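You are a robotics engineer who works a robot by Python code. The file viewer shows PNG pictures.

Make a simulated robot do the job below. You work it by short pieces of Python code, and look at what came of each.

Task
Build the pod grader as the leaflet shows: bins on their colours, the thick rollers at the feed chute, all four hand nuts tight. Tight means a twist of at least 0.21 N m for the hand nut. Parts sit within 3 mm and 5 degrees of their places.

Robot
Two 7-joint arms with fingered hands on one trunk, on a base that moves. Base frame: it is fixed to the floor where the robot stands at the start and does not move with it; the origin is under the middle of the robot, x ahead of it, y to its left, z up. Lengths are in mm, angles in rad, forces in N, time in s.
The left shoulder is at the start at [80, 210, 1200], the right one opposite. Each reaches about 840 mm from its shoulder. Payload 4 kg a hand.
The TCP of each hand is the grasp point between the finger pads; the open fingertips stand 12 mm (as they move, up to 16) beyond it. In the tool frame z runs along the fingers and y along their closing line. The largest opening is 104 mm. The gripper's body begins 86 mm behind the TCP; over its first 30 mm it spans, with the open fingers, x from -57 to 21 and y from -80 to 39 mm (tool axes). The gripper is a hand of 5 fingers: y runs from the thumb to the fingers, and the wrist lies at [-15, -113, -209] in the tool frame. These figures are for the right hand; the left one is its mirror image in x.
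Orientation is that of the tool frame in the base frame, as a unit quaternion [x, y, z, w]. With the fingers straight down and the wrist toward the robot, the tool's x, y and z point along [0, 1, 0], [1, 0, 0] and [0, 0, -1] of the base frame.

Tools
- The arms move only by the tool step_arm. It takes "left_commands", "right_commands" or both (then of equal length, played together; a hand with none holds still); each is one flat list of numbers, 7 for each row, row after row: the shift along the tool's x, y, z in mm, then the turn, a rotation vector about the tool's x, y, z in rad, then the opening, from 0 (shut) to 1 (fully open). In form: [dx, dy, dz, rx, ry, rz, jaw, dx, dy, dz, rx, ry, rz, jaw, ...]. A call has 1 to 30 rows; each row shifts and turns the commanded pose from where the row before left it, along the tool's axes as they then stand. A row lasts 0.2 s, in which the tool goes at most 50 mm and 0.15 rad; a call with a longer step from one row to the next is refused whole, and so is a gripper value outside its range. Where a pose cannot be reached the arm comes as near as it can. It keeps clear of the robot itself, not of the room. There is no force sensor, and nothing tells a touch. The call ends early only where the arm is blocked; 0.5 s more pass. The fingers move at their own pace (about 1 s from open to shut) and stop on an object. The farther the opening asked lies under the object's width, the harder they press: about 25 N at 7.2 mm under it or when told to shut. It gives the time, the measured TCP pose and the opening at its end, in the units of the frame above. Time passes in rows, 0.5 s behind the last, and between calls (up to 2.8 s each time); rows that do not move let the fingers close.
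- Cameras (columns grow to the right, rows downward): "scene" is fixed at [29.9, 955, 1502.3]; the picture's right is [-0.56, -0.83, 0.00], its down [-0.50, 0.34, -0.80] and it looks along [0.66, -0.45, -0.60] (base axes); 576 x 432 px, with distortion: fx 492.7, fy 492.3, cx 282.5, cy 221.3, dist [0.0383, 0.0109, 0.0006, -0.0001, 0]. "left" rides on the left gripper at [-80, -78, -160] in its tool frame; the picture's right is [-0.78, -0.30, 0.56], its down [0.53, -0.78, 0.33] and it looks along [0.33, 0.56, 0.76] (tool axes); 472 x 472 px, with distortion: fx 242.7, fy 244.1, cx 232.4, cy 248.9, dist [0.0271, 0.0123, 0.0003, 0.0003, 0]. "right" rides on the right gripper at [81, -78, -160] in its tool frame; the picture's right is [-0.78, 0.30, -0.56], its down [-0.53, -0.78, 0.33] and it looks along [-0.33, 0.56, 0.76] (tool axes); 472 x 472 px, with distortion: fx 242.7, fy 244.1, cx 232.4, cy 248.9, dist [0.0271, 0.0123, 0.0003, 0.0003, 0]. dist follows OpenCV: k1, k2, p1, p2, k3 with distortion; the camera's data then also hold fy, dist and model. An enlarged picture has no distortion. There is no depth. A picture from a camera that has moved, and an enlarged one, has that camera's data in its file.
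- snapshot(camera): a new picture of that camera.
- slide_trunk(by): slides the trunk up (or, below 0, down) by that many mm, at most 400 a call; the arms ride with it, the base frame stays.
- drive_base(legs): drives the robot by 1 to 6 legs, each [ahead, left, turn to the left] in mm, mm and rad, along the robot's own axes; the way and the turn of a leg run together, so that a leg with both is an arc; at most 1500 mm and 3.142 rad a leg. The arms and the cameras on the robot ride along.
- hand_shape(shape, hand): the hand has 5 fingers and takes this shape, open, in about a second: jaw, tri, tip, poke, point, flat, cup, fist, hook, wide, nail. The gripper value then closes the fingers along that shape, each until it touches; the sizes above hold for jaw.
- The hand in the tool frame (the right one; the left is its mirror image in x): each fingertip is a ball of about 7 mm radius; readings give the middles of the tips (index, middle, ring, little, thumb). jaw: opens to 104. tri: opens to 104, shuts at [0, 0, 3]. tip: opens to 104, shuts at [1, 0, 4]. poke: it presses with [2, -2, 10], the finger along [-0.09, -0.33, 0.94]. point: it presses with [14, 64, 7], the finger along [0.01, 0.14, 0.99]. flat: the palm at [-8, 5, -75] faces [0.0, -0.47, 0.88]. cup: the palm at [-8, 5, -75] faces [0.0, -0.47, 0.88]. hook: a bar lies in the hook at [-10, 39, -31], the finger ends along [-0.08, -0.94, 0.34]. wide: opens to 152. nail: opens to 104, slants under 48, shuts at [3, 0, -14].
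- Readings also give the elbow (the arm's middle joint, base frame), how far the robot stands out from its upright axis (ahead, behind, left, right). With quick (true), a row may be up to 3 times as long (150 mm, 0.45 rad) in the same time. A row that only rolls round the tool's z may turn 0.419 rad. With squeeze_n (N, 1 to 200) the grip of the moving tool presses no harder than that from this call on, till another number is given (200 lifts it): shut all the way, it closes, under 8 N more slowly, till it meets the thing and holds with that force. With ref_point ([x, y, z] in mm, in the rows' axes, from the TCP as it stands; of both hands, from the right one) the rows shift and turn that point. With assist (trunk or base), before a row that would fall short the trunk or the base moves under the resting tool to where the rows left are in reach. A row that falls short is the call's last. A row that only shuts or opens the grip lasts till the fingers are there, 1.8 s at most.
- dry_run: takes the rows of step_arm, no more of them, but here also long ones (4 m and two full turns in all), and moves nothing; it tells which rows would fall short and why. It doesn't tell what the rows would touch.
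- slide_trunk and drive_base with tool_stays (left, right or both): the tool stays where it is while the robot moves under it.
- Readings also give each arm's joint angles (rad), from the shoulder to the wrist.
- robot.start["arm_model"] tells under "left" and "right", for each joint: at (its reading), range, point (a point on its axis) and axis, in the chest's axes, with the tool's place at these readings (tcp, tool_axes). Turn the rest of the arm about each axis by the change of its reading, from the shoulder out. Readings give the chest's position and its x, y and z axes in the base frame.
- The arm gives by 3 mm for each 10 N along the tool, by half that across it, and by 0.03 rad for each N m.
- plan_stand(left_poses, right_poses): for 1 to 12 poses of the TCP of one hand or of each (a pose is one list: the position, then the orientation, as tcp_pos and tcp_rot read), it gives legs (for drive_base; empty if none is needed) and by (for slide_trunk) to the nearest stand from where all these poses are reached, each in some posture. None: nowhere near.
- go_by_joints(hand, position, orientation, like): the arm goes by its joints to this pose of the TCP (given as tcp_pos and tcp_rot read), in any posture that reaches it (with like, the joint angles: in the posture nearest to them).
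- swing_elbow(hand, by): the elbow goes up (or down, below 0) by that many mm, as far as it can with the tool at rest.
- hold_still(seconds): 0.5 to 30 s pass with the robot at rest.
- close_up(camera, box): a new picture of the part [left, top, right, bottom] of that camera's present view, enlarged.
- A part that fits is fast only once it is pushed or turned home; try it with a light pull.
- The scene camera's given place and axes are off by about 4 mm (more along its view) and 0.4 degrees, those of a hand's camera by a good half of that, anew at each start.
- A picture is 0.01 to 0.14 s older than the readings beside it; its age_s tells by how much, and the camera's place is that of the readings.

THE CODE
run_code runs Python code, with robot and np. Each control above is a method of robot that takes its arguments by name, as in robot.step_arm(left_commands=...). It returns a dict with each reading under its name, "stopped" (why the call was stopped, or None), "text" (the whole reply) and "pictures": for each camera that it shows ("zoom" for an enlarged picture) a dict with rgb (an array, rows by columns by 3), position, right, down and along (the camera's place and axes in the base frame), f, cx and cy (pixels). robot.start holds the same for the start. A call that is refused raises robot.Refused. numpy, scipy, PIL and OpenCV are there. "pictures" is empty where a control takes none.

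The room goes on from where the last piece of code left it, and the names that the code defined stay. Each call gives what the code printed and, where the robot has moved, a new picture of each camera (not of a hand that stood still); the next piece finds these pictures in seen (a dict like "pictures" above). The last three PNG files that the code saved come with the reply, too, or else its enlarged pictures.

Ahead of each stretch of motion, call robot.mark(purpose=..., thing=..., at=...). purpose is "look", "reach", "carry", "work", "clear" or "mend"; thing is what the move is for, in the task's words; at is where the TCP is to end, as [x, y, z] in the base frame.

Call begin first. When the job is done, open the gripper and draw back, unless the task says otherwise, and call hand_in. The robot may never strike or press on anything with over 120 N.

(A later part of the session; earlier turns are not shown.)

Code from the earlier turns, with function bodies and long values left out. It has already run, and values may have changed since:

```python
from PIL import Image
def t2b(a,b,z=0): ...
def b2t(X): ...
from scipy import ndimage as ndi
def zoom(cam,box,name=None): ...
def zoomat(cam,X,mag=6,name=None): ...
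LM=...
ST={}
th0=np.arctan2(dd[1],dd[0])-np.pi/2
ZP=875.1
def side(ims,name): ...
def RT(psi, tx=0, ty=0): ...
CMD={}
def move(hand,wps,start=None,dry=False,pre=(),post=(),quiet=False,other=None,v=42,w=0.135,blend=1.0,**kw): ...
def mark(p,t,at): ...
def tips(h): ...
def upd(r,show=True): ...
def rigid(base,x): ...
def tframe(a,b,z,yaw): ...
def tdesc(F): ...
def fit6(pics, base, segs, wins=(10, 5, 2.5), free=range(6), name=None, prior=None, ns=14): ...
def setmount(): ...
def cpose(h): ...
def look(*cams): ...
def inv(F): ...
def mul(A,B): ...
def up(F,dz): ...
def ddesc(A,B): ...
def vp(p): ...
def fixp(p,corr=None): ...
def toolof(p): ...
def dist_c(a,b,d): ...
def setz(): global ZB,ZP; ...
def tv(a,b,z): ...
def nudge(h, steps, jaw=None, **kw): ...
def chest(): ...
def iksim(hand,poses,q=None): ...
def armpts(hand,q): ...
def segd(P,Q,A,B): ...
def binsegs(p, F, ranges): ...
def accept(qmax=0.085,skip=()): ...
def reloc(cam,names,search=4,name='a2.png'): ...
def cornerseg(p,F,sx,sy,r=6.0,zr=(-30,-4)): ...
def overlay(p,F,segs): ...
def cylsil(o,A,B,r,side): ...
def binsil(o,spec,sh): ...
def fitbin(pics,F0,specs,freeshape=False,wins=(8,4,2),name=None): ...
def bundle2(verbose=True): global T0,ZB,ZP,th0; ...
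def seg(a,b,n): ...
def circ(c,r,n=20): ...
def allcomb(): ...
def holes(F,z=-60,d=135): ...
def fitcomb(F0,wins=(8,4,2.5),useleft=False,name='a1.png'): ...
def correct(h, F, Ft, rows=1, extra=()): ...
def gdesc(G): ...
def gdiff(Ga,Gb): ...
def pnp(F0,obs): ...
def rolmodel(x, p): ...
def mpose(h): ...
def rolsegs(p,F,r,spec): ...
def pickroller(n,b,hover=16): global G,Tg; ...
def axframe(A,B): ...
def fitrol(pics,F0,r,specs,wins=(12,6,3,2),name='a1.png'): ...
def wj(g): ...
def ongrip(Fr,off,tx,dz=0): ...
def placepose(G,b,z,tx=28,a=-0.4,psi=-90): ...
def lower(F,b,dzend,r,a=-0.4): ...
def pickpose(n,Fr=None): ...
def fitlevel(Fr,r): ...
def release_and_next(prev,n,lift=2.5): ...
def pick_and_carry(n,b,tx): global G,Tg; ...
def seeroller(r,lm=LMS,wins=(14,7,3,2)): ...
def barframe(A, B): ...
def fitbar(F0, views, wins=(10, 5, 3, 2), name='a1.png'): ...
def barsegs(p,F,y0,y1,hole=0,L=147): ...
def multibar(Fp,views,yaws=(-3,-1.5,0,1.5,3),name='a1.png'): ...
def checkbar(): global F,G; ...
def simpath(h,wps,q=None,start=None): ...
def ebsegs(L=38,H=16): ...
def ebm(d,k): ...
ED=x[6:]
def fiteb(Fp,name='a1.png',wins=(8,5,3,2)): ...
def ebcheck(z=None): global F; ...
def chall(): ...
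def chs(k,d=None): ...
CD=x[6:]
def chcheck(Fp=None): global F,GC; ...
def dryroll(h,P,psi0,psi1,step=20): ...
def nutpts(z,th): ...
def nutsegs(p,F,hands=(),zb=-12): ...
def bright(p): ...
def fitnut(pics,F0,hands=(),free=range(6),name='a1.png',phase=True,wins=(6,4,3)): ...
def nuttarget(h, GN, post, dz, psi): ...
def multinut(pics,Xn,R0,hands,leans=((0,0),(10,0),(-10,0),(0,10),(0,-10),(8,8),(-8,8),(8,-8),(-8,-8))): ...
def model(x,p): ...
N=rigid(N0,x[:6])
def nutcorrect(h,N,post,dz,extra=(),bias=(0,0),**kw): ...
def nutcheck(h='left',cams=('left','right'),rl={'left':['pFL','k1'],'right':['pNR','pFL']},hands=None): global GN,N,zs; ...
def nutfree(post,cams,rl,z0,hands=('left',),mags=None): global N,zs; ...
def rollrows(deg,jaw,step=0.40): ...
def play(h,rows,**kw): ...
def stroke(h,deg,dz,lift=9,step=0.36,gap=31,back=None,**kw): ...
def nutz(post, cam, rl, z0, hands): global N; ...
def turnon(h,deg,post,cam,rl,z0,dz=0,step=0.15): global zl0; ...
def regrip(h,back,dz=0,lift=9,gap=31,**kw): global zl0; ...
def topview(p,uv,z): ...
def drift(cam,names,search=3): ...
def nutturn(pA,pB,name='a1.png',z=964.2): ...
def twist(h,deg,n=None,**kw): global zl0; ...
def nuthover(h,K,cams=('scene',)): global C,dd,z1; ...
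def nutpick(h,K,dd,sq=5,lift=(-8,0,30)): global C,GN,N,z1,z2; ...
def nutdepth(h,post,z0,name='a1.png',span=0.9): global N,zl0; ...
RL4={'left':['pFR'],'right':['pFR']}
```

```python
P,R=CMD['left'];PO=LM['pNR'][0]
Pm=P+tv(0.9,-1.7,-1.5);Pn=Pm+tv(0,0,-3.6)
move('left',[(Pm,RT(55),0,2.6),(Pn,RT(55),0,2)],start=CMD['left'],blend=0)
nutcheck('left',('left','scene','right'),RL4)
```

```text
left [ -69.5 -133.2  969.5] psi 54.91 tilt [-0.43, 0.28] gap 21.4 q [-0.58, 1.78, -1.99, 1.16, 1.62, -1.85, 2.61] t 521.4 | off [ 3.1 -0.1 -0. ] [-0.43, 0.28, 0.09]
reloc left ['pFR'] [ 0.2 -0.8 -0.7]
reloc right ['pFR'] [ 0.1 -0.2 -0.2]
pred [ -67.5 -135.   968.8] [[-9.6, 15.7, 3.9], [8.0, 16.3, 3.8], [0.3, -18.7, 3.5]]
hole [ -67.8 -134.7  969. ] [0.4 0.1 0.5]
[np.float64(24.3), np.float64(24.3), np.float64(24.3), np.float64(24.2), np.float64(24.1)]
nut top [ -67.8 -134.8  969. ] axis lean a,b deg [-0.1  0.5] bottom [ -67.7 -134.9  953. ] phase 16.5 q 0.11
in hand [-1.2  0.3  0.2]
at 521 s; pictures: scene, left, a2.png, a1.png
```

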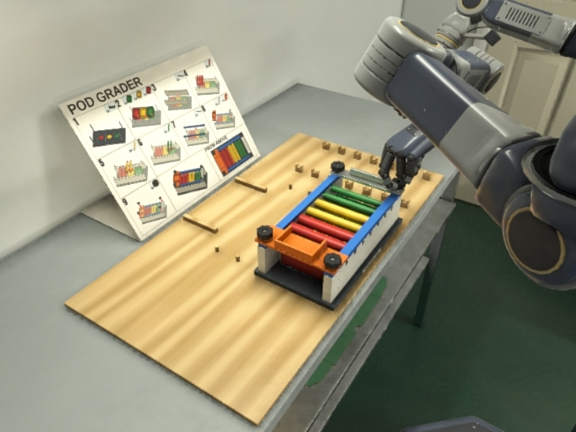

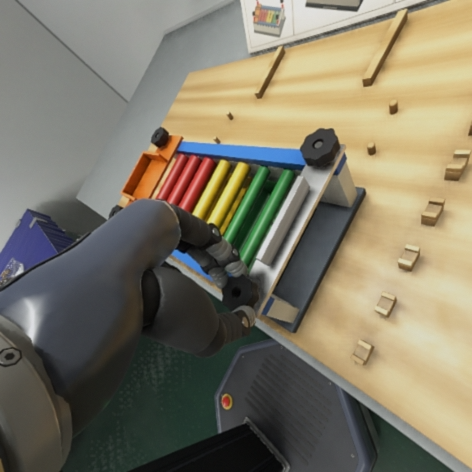

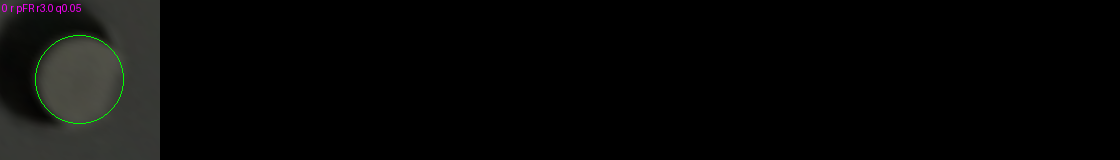

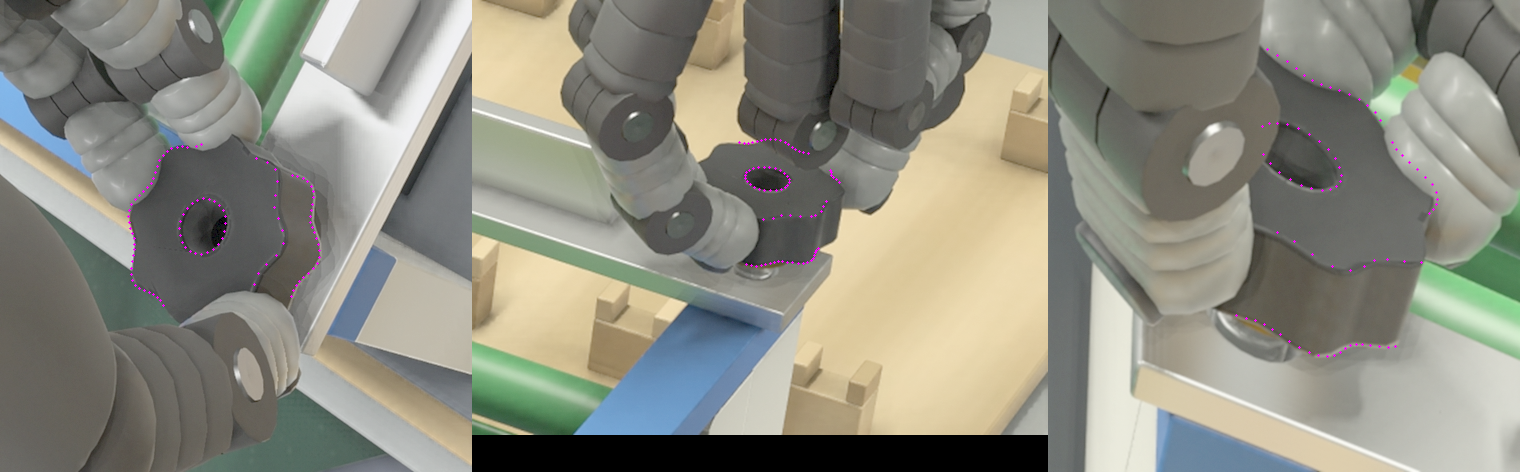

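```python
mark('work','hand nut',np.r_[PO[:2],967])
P,R=CMD['left'];d=R.T@tv(1.0,-0.3,-1.0)
play('left',[[d[0],d[1],d[2],0,0,0.1,0]]+rollrows(205-np.degrees(0.1),0,0.33),squeeze_n=9)
zz,im=nutdepth('left','pNR',968.4,name=None);ims=[im]
stroke('left',205,1.3,lift=10);zz,im=nutdepth('left','pNR',zz-0.7,span=0.7,name=None);ims.append(im)
print(b2t(np.array(ST['left_elbow'])));side(ims,'a1.png')
```

```text
left [ -68.1 -135.7  968.1] psi -150.02 tilt [-0.15, -0.07] gap 19.3 q [-0.12, 1.48, -1.5, 1.05, 2.09, -1.51, -1.46] t 524.6 | off [ 3.4 -2.3 -0.4] [-0.15, -0.07, 0.02]
nut top 968.91 (contrast 7) phase 41.2 in tool [-0.9  0.5  0.6] [[-8.8, 16.1, 3.8], [8.9, 15.7, 2.6], [0.3, -18.7, 3.5]]
left [ -69.  -134.   966.4] psi -149.92 tilt [0.25, 0.04] gap 22.0 q [-0.11, 1.46, -1.47, 1.06, 2.06, -1.52, -1.45] t 532.0 | off [ 2.6 -0.6 -0.8] [0.25, 0.04, -0.08]
nut top 968.89 (contrast 7) phase 20.6 in tool [ 0.4  0.9 -2. ] [[-8.1, 16.5, 4.3], [9.2, 18.1, 3.2], [-1.1, -18.6, 3.5]]
[ -65.1  195.1 1162.8]
at 532 s; pictures: scene, left, a1.png
```

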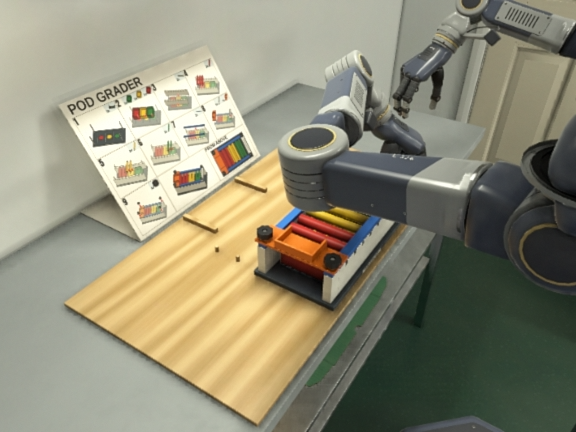

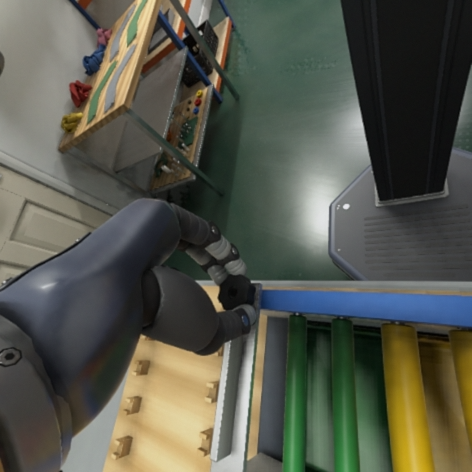

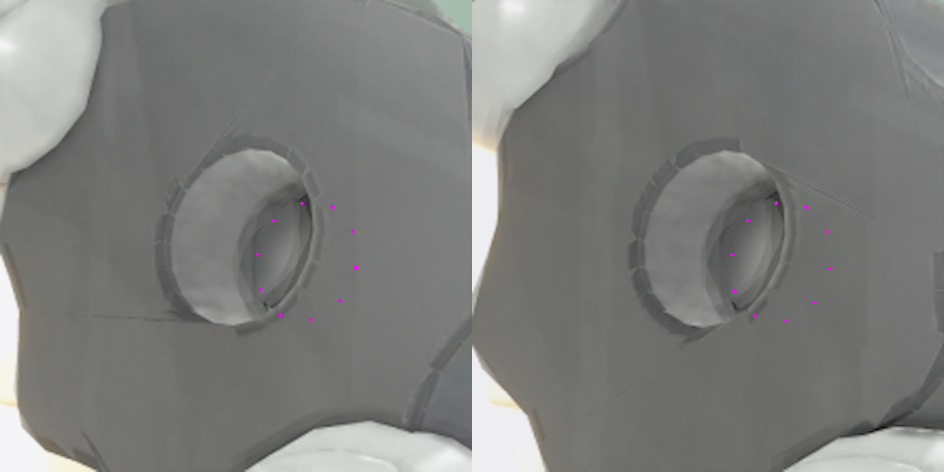

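```python
nutz('pNR','right',['pFR'],967.7,('left',))
```

```text
reloc right ['pFR'] [ 0.1 -0.2 -0.2]
nut top [ -68.  -135.   967.9] axis lean a,b deg [0. 0.] bottom [ -68.  -135.   951.9] phase 21.4 q 0.10
at 532 s; pictures: a2.png, a1.png
```

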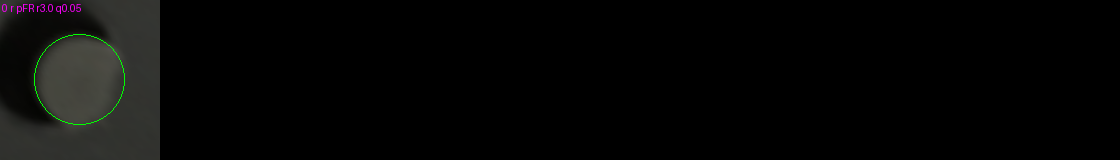

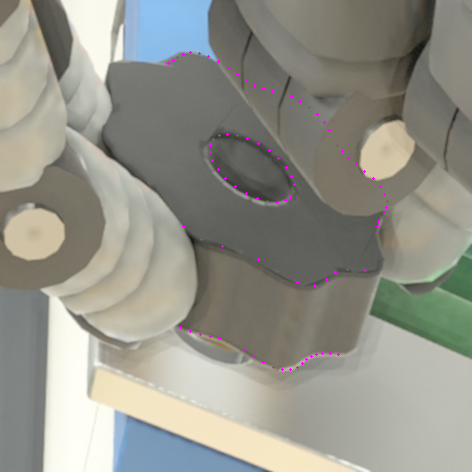

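```python
zz=967.9
for k in range(5):
    r=stroke('left',205,0.7,lift=10+0.6*k)
    nutz('pNR','right',['pFR'],zz-0.7,('left',));zz=N[0][2]
    if r.get('stopped'): break
print(tips('left')[[0,1,4]].tolist())
```

```text
left [ -69.1 -137.   965.4] psi -150.28 tilt [-0.55, -0.18] gap 22.2 q [-0.12, 1.43, -1.44, 1.04, 2.04, -1.54, -1.46] t 539.3 | off [ 2.5 -3.6 -1.1] [-0.54, -0.18, 0.28]
reloc right ['pFR'] [ 0.1 -0.1 -0.2]
nut top [ -68.  -135.   967.2] axis lean a,b deg [0. 0.] bottom [ -68.  -135.   951.2] phase 39.0 q 0.13
left [ -68.  -137.8  966. ] psi -150.02 tilt [-0.36, 0.0] gap 23.1 q [-0.12, 1.44, -1.45, 1.05, 2.05, -1.53, -1.46] t 546.2 | off [ 3.6 -4.4  0.2] [-0.36, 0.0, 0.02]
reloc right ['pFR'] [0.5 0.  0.2]
nut top [ -68.  -135.   966.2] axis lean a,b deg [0. 0.] bottom [ -68.  -135.   950.2] phase 44.2 q 0.08
left [ -66.5 -138.9  965. ] psi -150.02 tilt [0.15, 0.8] gap 19.6 q [-0.12, 1.42, -1.42, 1.05, 2.01, -1.53, -1.46] t 553.5 | off [ 5.1 -5.4 -0.1] [0.15, 0.8, 0.02]
reloc right ['pFR'] [0.5 0.  0.2]
nut top [ -68.  -135.   965.4] axis lean a,b deg [0. 0.] bottom [ -68.  -135.   949.4] phase 30.0 q 0.11
left [ -67.4 -135.6  964.7] psi -150.02 tilt [-0.18, -0.18] gap 20.6 q [-0.12, 1.45, -1.46, 1.05, 2.05, -1.53, -1.46] t 560.3 | off [ 4.2 -2.1  0.3] [-0.18, -0.18, 0.02]
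reloc right ['pFR'] [0.4 0.2 0.4]
nut top [ -68.  -135.   964.9] axis lean a,b deg [0. 0.] bottom [ -68.  -135.   948.9] phase 41.2 q 0.10
left [ -66.3 -136.7  963.9] psi -150.12 tilt [-0.07, 0.51] gap 21.5 q [-0.12, 1.44, -1.45, 1.06, 2.04, -1.52, -1.46] t 567.4 | off [ 5.2 -3.2  0.2] [-0.07, 0.51, 0.13]
reloc right ['pFR'] [-0.2  0.   0. ]
nut top [ -68.  -135.   964.3] axis lean a,b deg [0. 0.] bottom [ -68.  -135.   948.3] phase 35.5 q 0.10
[[-8.7, 18.5, 3.7], [9.2, 16.4, 3.0], [1.6, -17.5, 1.0]]
at 567 s; pictures: scene, a2.png, a1.png
```

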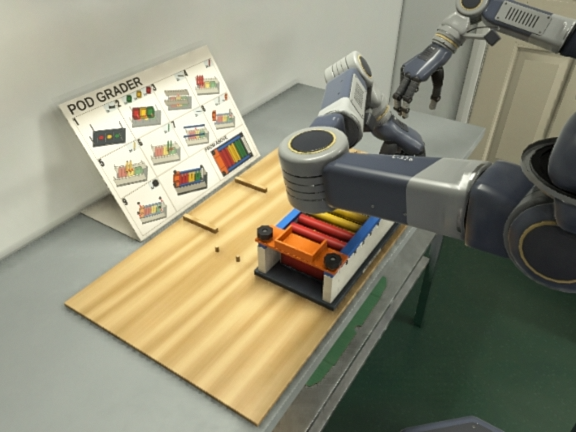

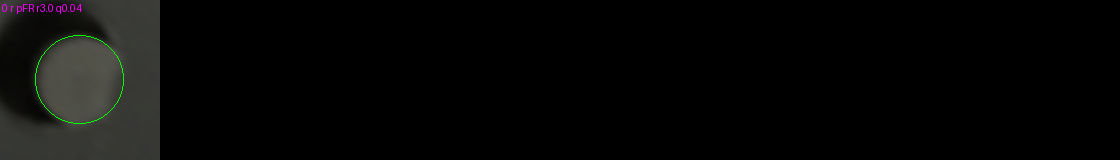

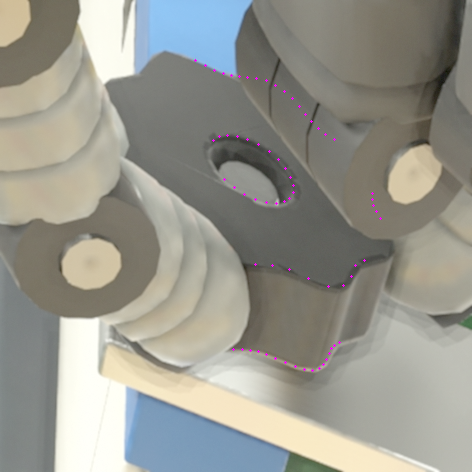

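```python
ph0=(np.degrees(np.arctan2(N[1][1,0],N[1][0,0])-th0))%45
regrip('left',205,0.8,lift=12,squeeze_n=200)
twist('left',110,n=8)
zz,im=nutdepth('left','pNR',963.9,span=0.7,name=None)
```

```text
left [ -68.6 -136.1  961.9] psi 55.15 tilt [-0.19, 0.37] gap 18.2 q [-0.58, 1.75, -1.98, 1.15, 1.59, -1.85, 2.61] t 572.2 | off [ 2.9 -2.7 -1. ] [-0.19, 0.37, -0.14]
[[-9.2, 16.1, 4.2], [8.6, 18.3, 3.7], [0.5, -18.4, 2.5]]
left [ -69.2 -134.4  963.3] psi -55.34 tilt [0.08, 0.57] gap 15.8 q [0.04, 1.87, -1.93, 1.8, 1.18, -0.75, 1.08] t 574.3 | off [ 2.4 -0.9  0.4] [0.08, 0.57, 0.34]
[[-9.7, 16.2, 3.8], [9.3, 15.3, 2.8], [3.0, -16.5, 2.9]] [193.8, 278.8, 1200.8]
nut top 964.01 (contrast 80) phase 8.9 in tool [ 0.   2.  -1.2] [[-9.7, 16.2, 3.8], [9.3, 15.3, 2.8], [3.0, -16.5, 2.9]]
at 574 s; pictures: scene, left, a3.png, a1.png
```

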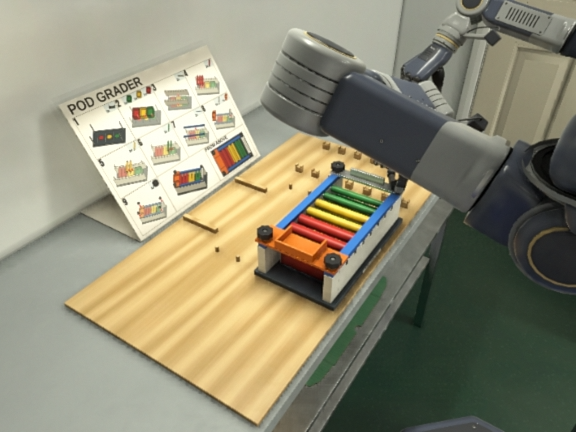

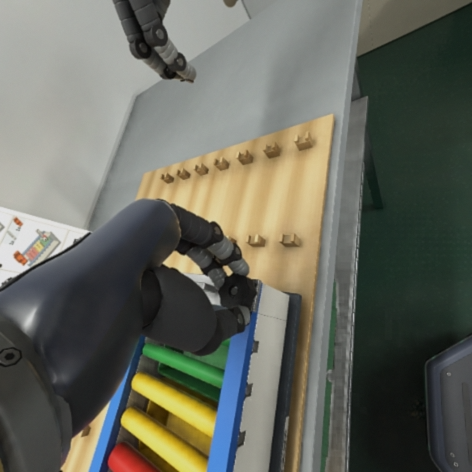

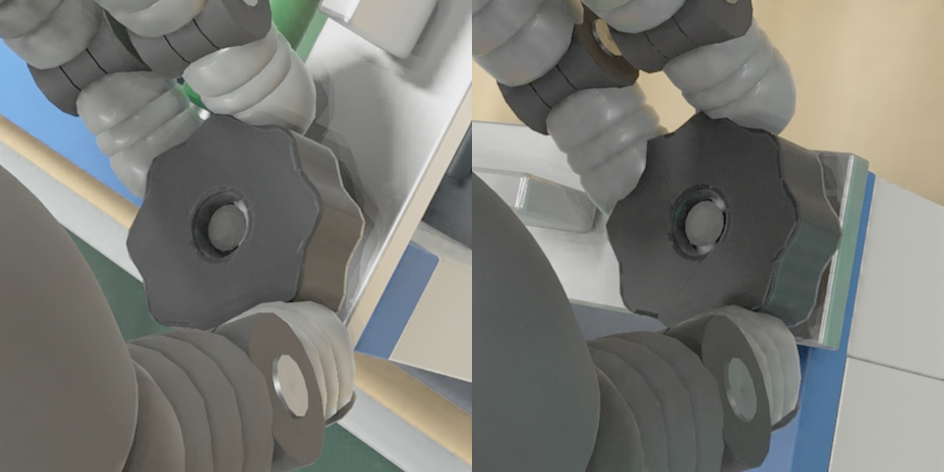

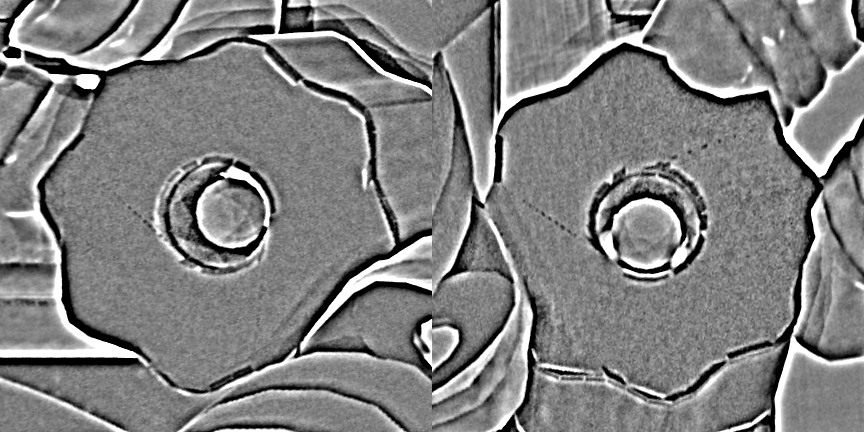

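```python
twist('left',90,n=9)
zz,im=nutdepth('left','pNR',963.8,span=0.7,name=None)
```

```text
left [ -64.2 -137.1  961.7] psi -143.78 tilt [-0.58, 0.04] gap 17.1 q [-0.08, 1.5, -1.56, 1.1, 2.14, -1.4, -1.39] t 576.6 | off [ 7.3 -3.7 -1.2] [-0.58, 0.05, -1.21]
[[-8.4, 19.5, 3.6], [10.7, 12.0, 3.2], [-8.2, -16.8, 2.5]] [197.5, 278.2, 1199.4]
nut top 963.97 (contrast 78) phase 42.1 in tool [-4.5  2.3 -2.3] [[-8.4, 19.5, 3.6], [10.7, 12.0, 3.2], [-8.2, -16.8, 2.5]]
at 577 s; pictures: scene, left, a3.png, a1.png
```

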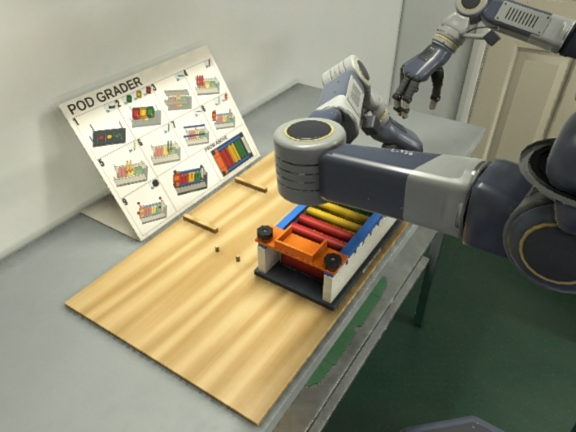

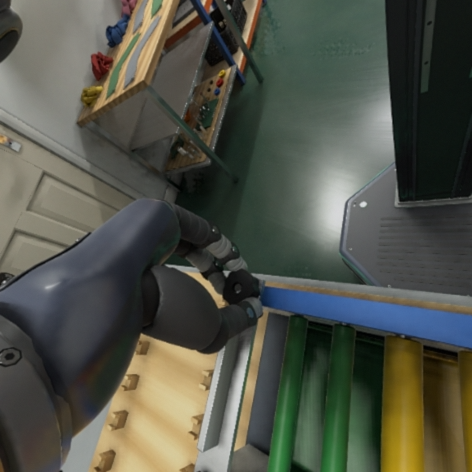

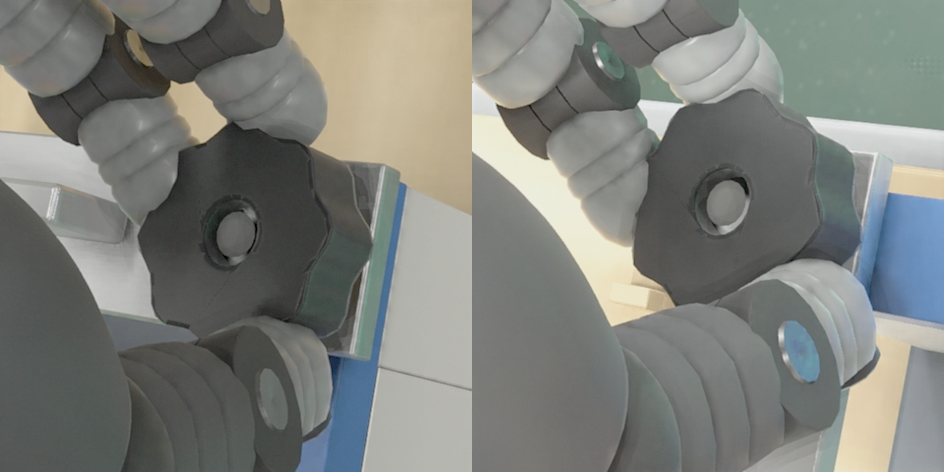

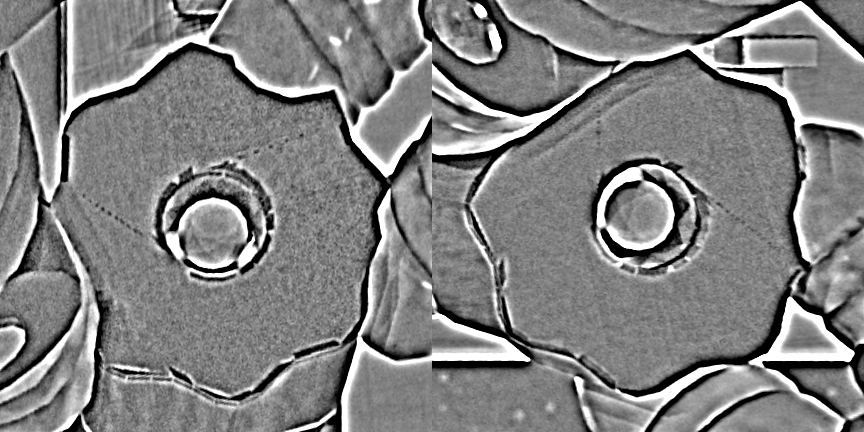

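```python
P,R=CMD['left'];E=(t2b(-150,400,1010),RT(-84,-5,-10))
wl=[(P+tv(3,0,38),RT(-140),wj(40),22),(t2b(-90,100,1045),RT(-115),0.8),(E[0],E[1],1.0)]
move('left',wl,start=CMD['left'],dry=True)
mark('clear','hand nut',E[0])
Pr,Rr=CMD['right']
move('left',wl,start=CMD['left'],pre=(wj(33),),squeeze_n=200)
look('left','scene','right')
z1=zoom('scene',[245,150,415,310]);side([z1,zoom('right',[80,0,260,180])],'a1.png')
```

```text
left 16 rows: every row is in reach
left fingertips at the last pose, as now bent (base frame): [[316.0, 739.0, 1011.0], [329.0, 754.0, 1008.0], [342.0, 786.0, 1072.0], [352.0, 794.0, 1074.0], [300.0, 772.0, 1010.0]]
left [-143.9  399.6 1011.5] psi -84.95 tilt [-4.47, -10.19] gap 97.7 q [1.66, 1.51, -1.5, 1.5, 2.24, -1.79, -1.46] t 581.8 | off [ 6.1 -0.4  1.5] [0.61, -0.24, 0.05]
at 584 s; pictures: scene, left, a1.png
```

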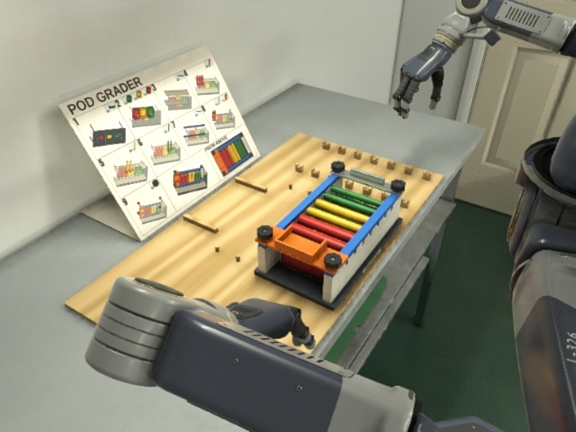

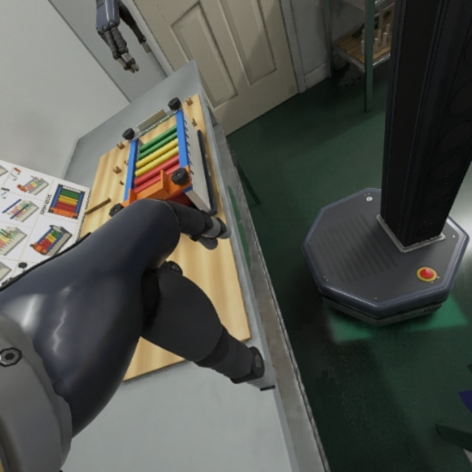

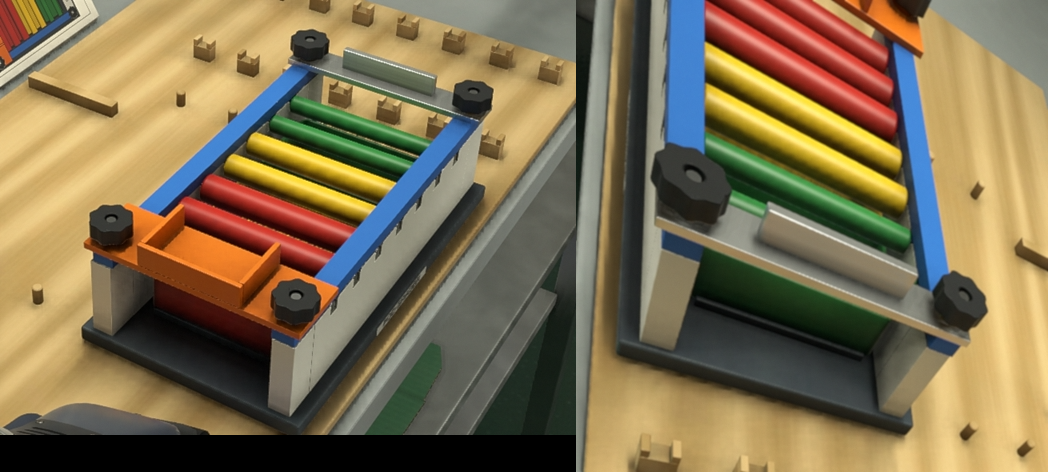

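```python
import io,contextlib
ims=[]
for post,exp in(('pNL',20.6),('pFL',11.6),('pFR',19.3),('pNR',42.1)):
    print(post,'phase at the last twist',exp,end=' | ');nutz(post,'scene',None,964,());ims.append(Image.open('a1.png').copy().resize((384,290)))
side(ims,'a3.png')
look('scene','right','left');reloc('right',['pFR','pNR'],search=3,name='a2.png')
W,L,H_,E_=ED
sS=seg((-W,-50,0),(-W,50,0),20)+seg((3,-L+1,H_),(3,L-1,H_),14)+seg((-3,L,2),(-3,L,H_-2),5)+seg((3,-L,2),(3,-L,H_-2),5)+seg((-W+1,-E_,0),(0,-E_,0),4)
F0=tframe(0,-135,ZP+75,-90);F,q=fit6([zoomat('scene',F0[0],6)],F0,[sS],wins=(5,3,2),ns=1,free=[0,1,5]);print('end bar',tdesc(F),round(q,2))
X0,Y,Wy,Hh,X1=CD
sC=seg((X1,-50,-5),(X1,50,-5),20)+seg((X0,-70,0),(X0,-42,0),6)+seg((X0,42,0),(X0,70,0),6)+seg((X0,-30,0),(X0,30,0),8)+seg((X0+1,Y,0),(-18,Y,0),6)+seg((X0+1,-Y,0),(-18,-Y,0),6)+seg((X0+2,Wy,Hh),(X1-2,Wy,Hh),8)+seg((X0+2,-Wy,Hh),(X1-2,-Wy,Hh),8)
F0=tframe(0,135,ZP+75,90);F,q=fit6([zoomat('scene',F0[0],5)],F0,[sC],wins=(5,3,2),ns=1,free=[0,1,5],name='a2.png');print('chute',tdesc(F),round(q,2))
for a in(68,-68):
    F0=tframe(a,0,ZP+70,0);p=zoomat('scene',F0[0],4);F,q=fit6([p],F0,[barsegs(p,F0,-110,90)],wins=(5,3,2),ns=1,free=[0,5]);print('bar',tdesc(F),round(q,2))
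side([zoom('right',[290,160,350,220]),zoom('scene',[205,125,255,175]),zoom('left',[115,95,205,215]),zoom('scene',[270,170,400,300])],'a1.png')
```

```text
pNL phase at the last twist 20.6 | nut top [-68.  135.  963.9] axis lean a,b deg [0. 0.] bottom [-68.  135.  947.9] phase 23.6 q 0.13
pFL phase at the last twist 11.6 | nut top [ 68. 135. 964.] axis lean a,b deg [0. 0.] bottom [ 68. 135. 948.] phase 12.7 q 0.13
pFR phase at the last twist 19.3 | nut top [  68.  -135.   963.9] axis lean a,b deg [0. 0.] bottom [  68.  -135.   947.9] phase 20.7 q 0.11
pNR phase at the last twist 42.1 | nut top [ -68.  -135.   963.9] axis lean a,b deg [0. 0.] bottom [ -68.  -135.   947.9] phase 41.9 q 0.10
reloc right ['pFR', 'pNR'] [ 0.   0.2 -0.1]
end bar [  -0.  -135.3  948. ] yaw -90.02 pitch 0.00 roll 0.00 0.08
chute [  0.8 134.2 948. ] yaw 90.05 pitch 0.00 roll 0.00 0.09
bar [ 68.1  -0.  943. ] yaw 0.27 pitch 0.00 roll 0.00 0.14
bar [-67.1   0.  943. ] yaw -0.06 pitch 0.00 roll 0.00 0.11
at 600 s; pictures: a3.png, a2.png, a1.png
```

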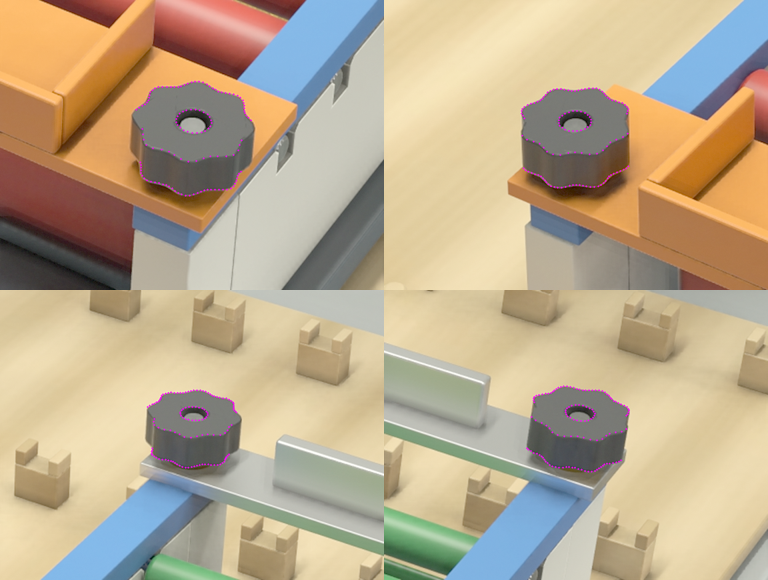

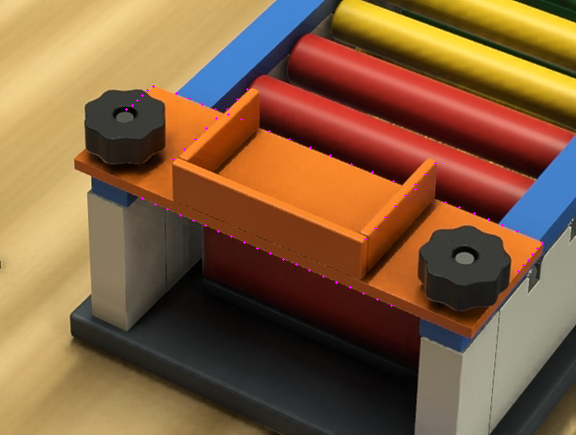

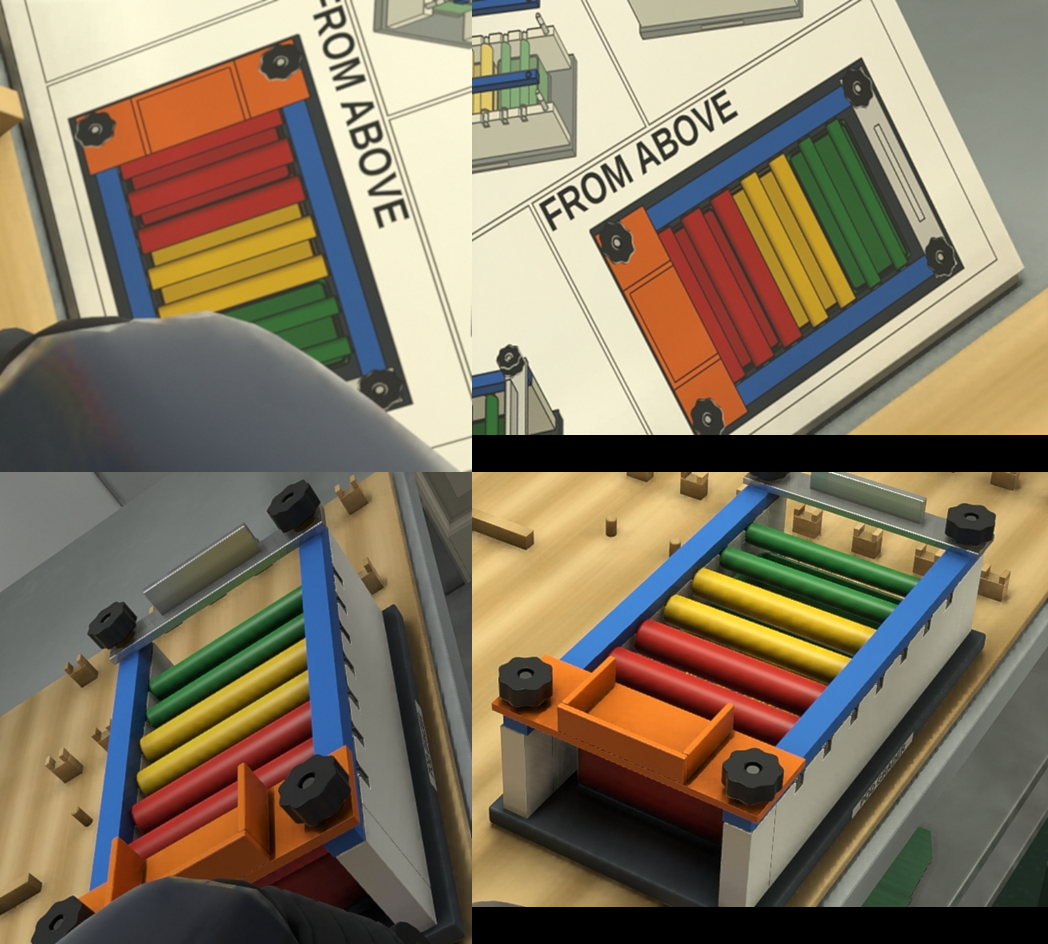

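```python
def state():
    r=robot.snapshot(camera='scene');print(r['text'][:200].replace('\n',' | '));return r['pictures']['scene']['rgb'].astype(float)
a=state()
za=zoom('scene',[245,150,415,310])
for post in('pNL','pFL','pFR','pNR'): nutz(post,'scene',None,964,())
zb=zoom('scene',[245,150,415,310]);b=state()
def dif(a,b):
    a=ndi.gaussian_filter(a.astype(float).mean(-1),1);b=ndi.gaussian_filter(b.astype(float).mean(-1),1);b=b*a.mean()/b.mean();return Image.fromarray(np.clip(np.abs(a-b)*8,0,255).astype(np.uint8)).convert('RGB')
side([dif(a,b),dif(za['rgb'],zb['rgb'])],'a1.png')
```

```text
taken
nut top [-68.  135.  963.9] axis lean a,b deg [0. 0.] bottom [-68.  135.  947.9] phase 23.6 q 0.13
nut top [ 68. 135. 964.] axis lean a,b deg [0. 0.] bottom [ 68. 135. 948.] phase 12.5 q 0.13
nut top [  68.  -135.   963.9] axis lean a,b deg [0. 0.] bottom [  68.  -135.   947.9] phase 20.7 q 0.11
nut top [ -68.  -135.   963.9] axis lean a,b deg [0. 0.] bottom [ -68.  -135.   947.9] phase 41.8 q 0.10
taken
at 610 s; pictures: a1.png
```

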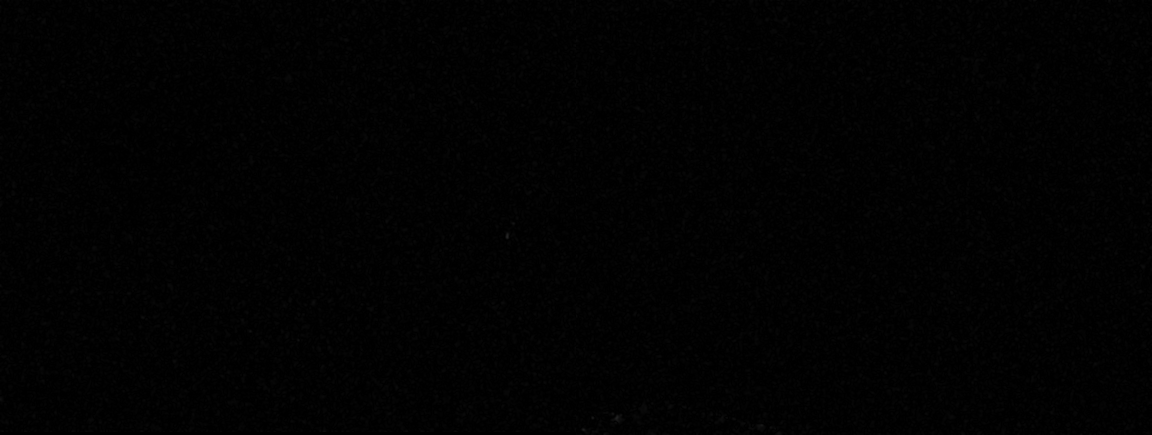

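Request:
hand_in()

```text
Handed in.
```

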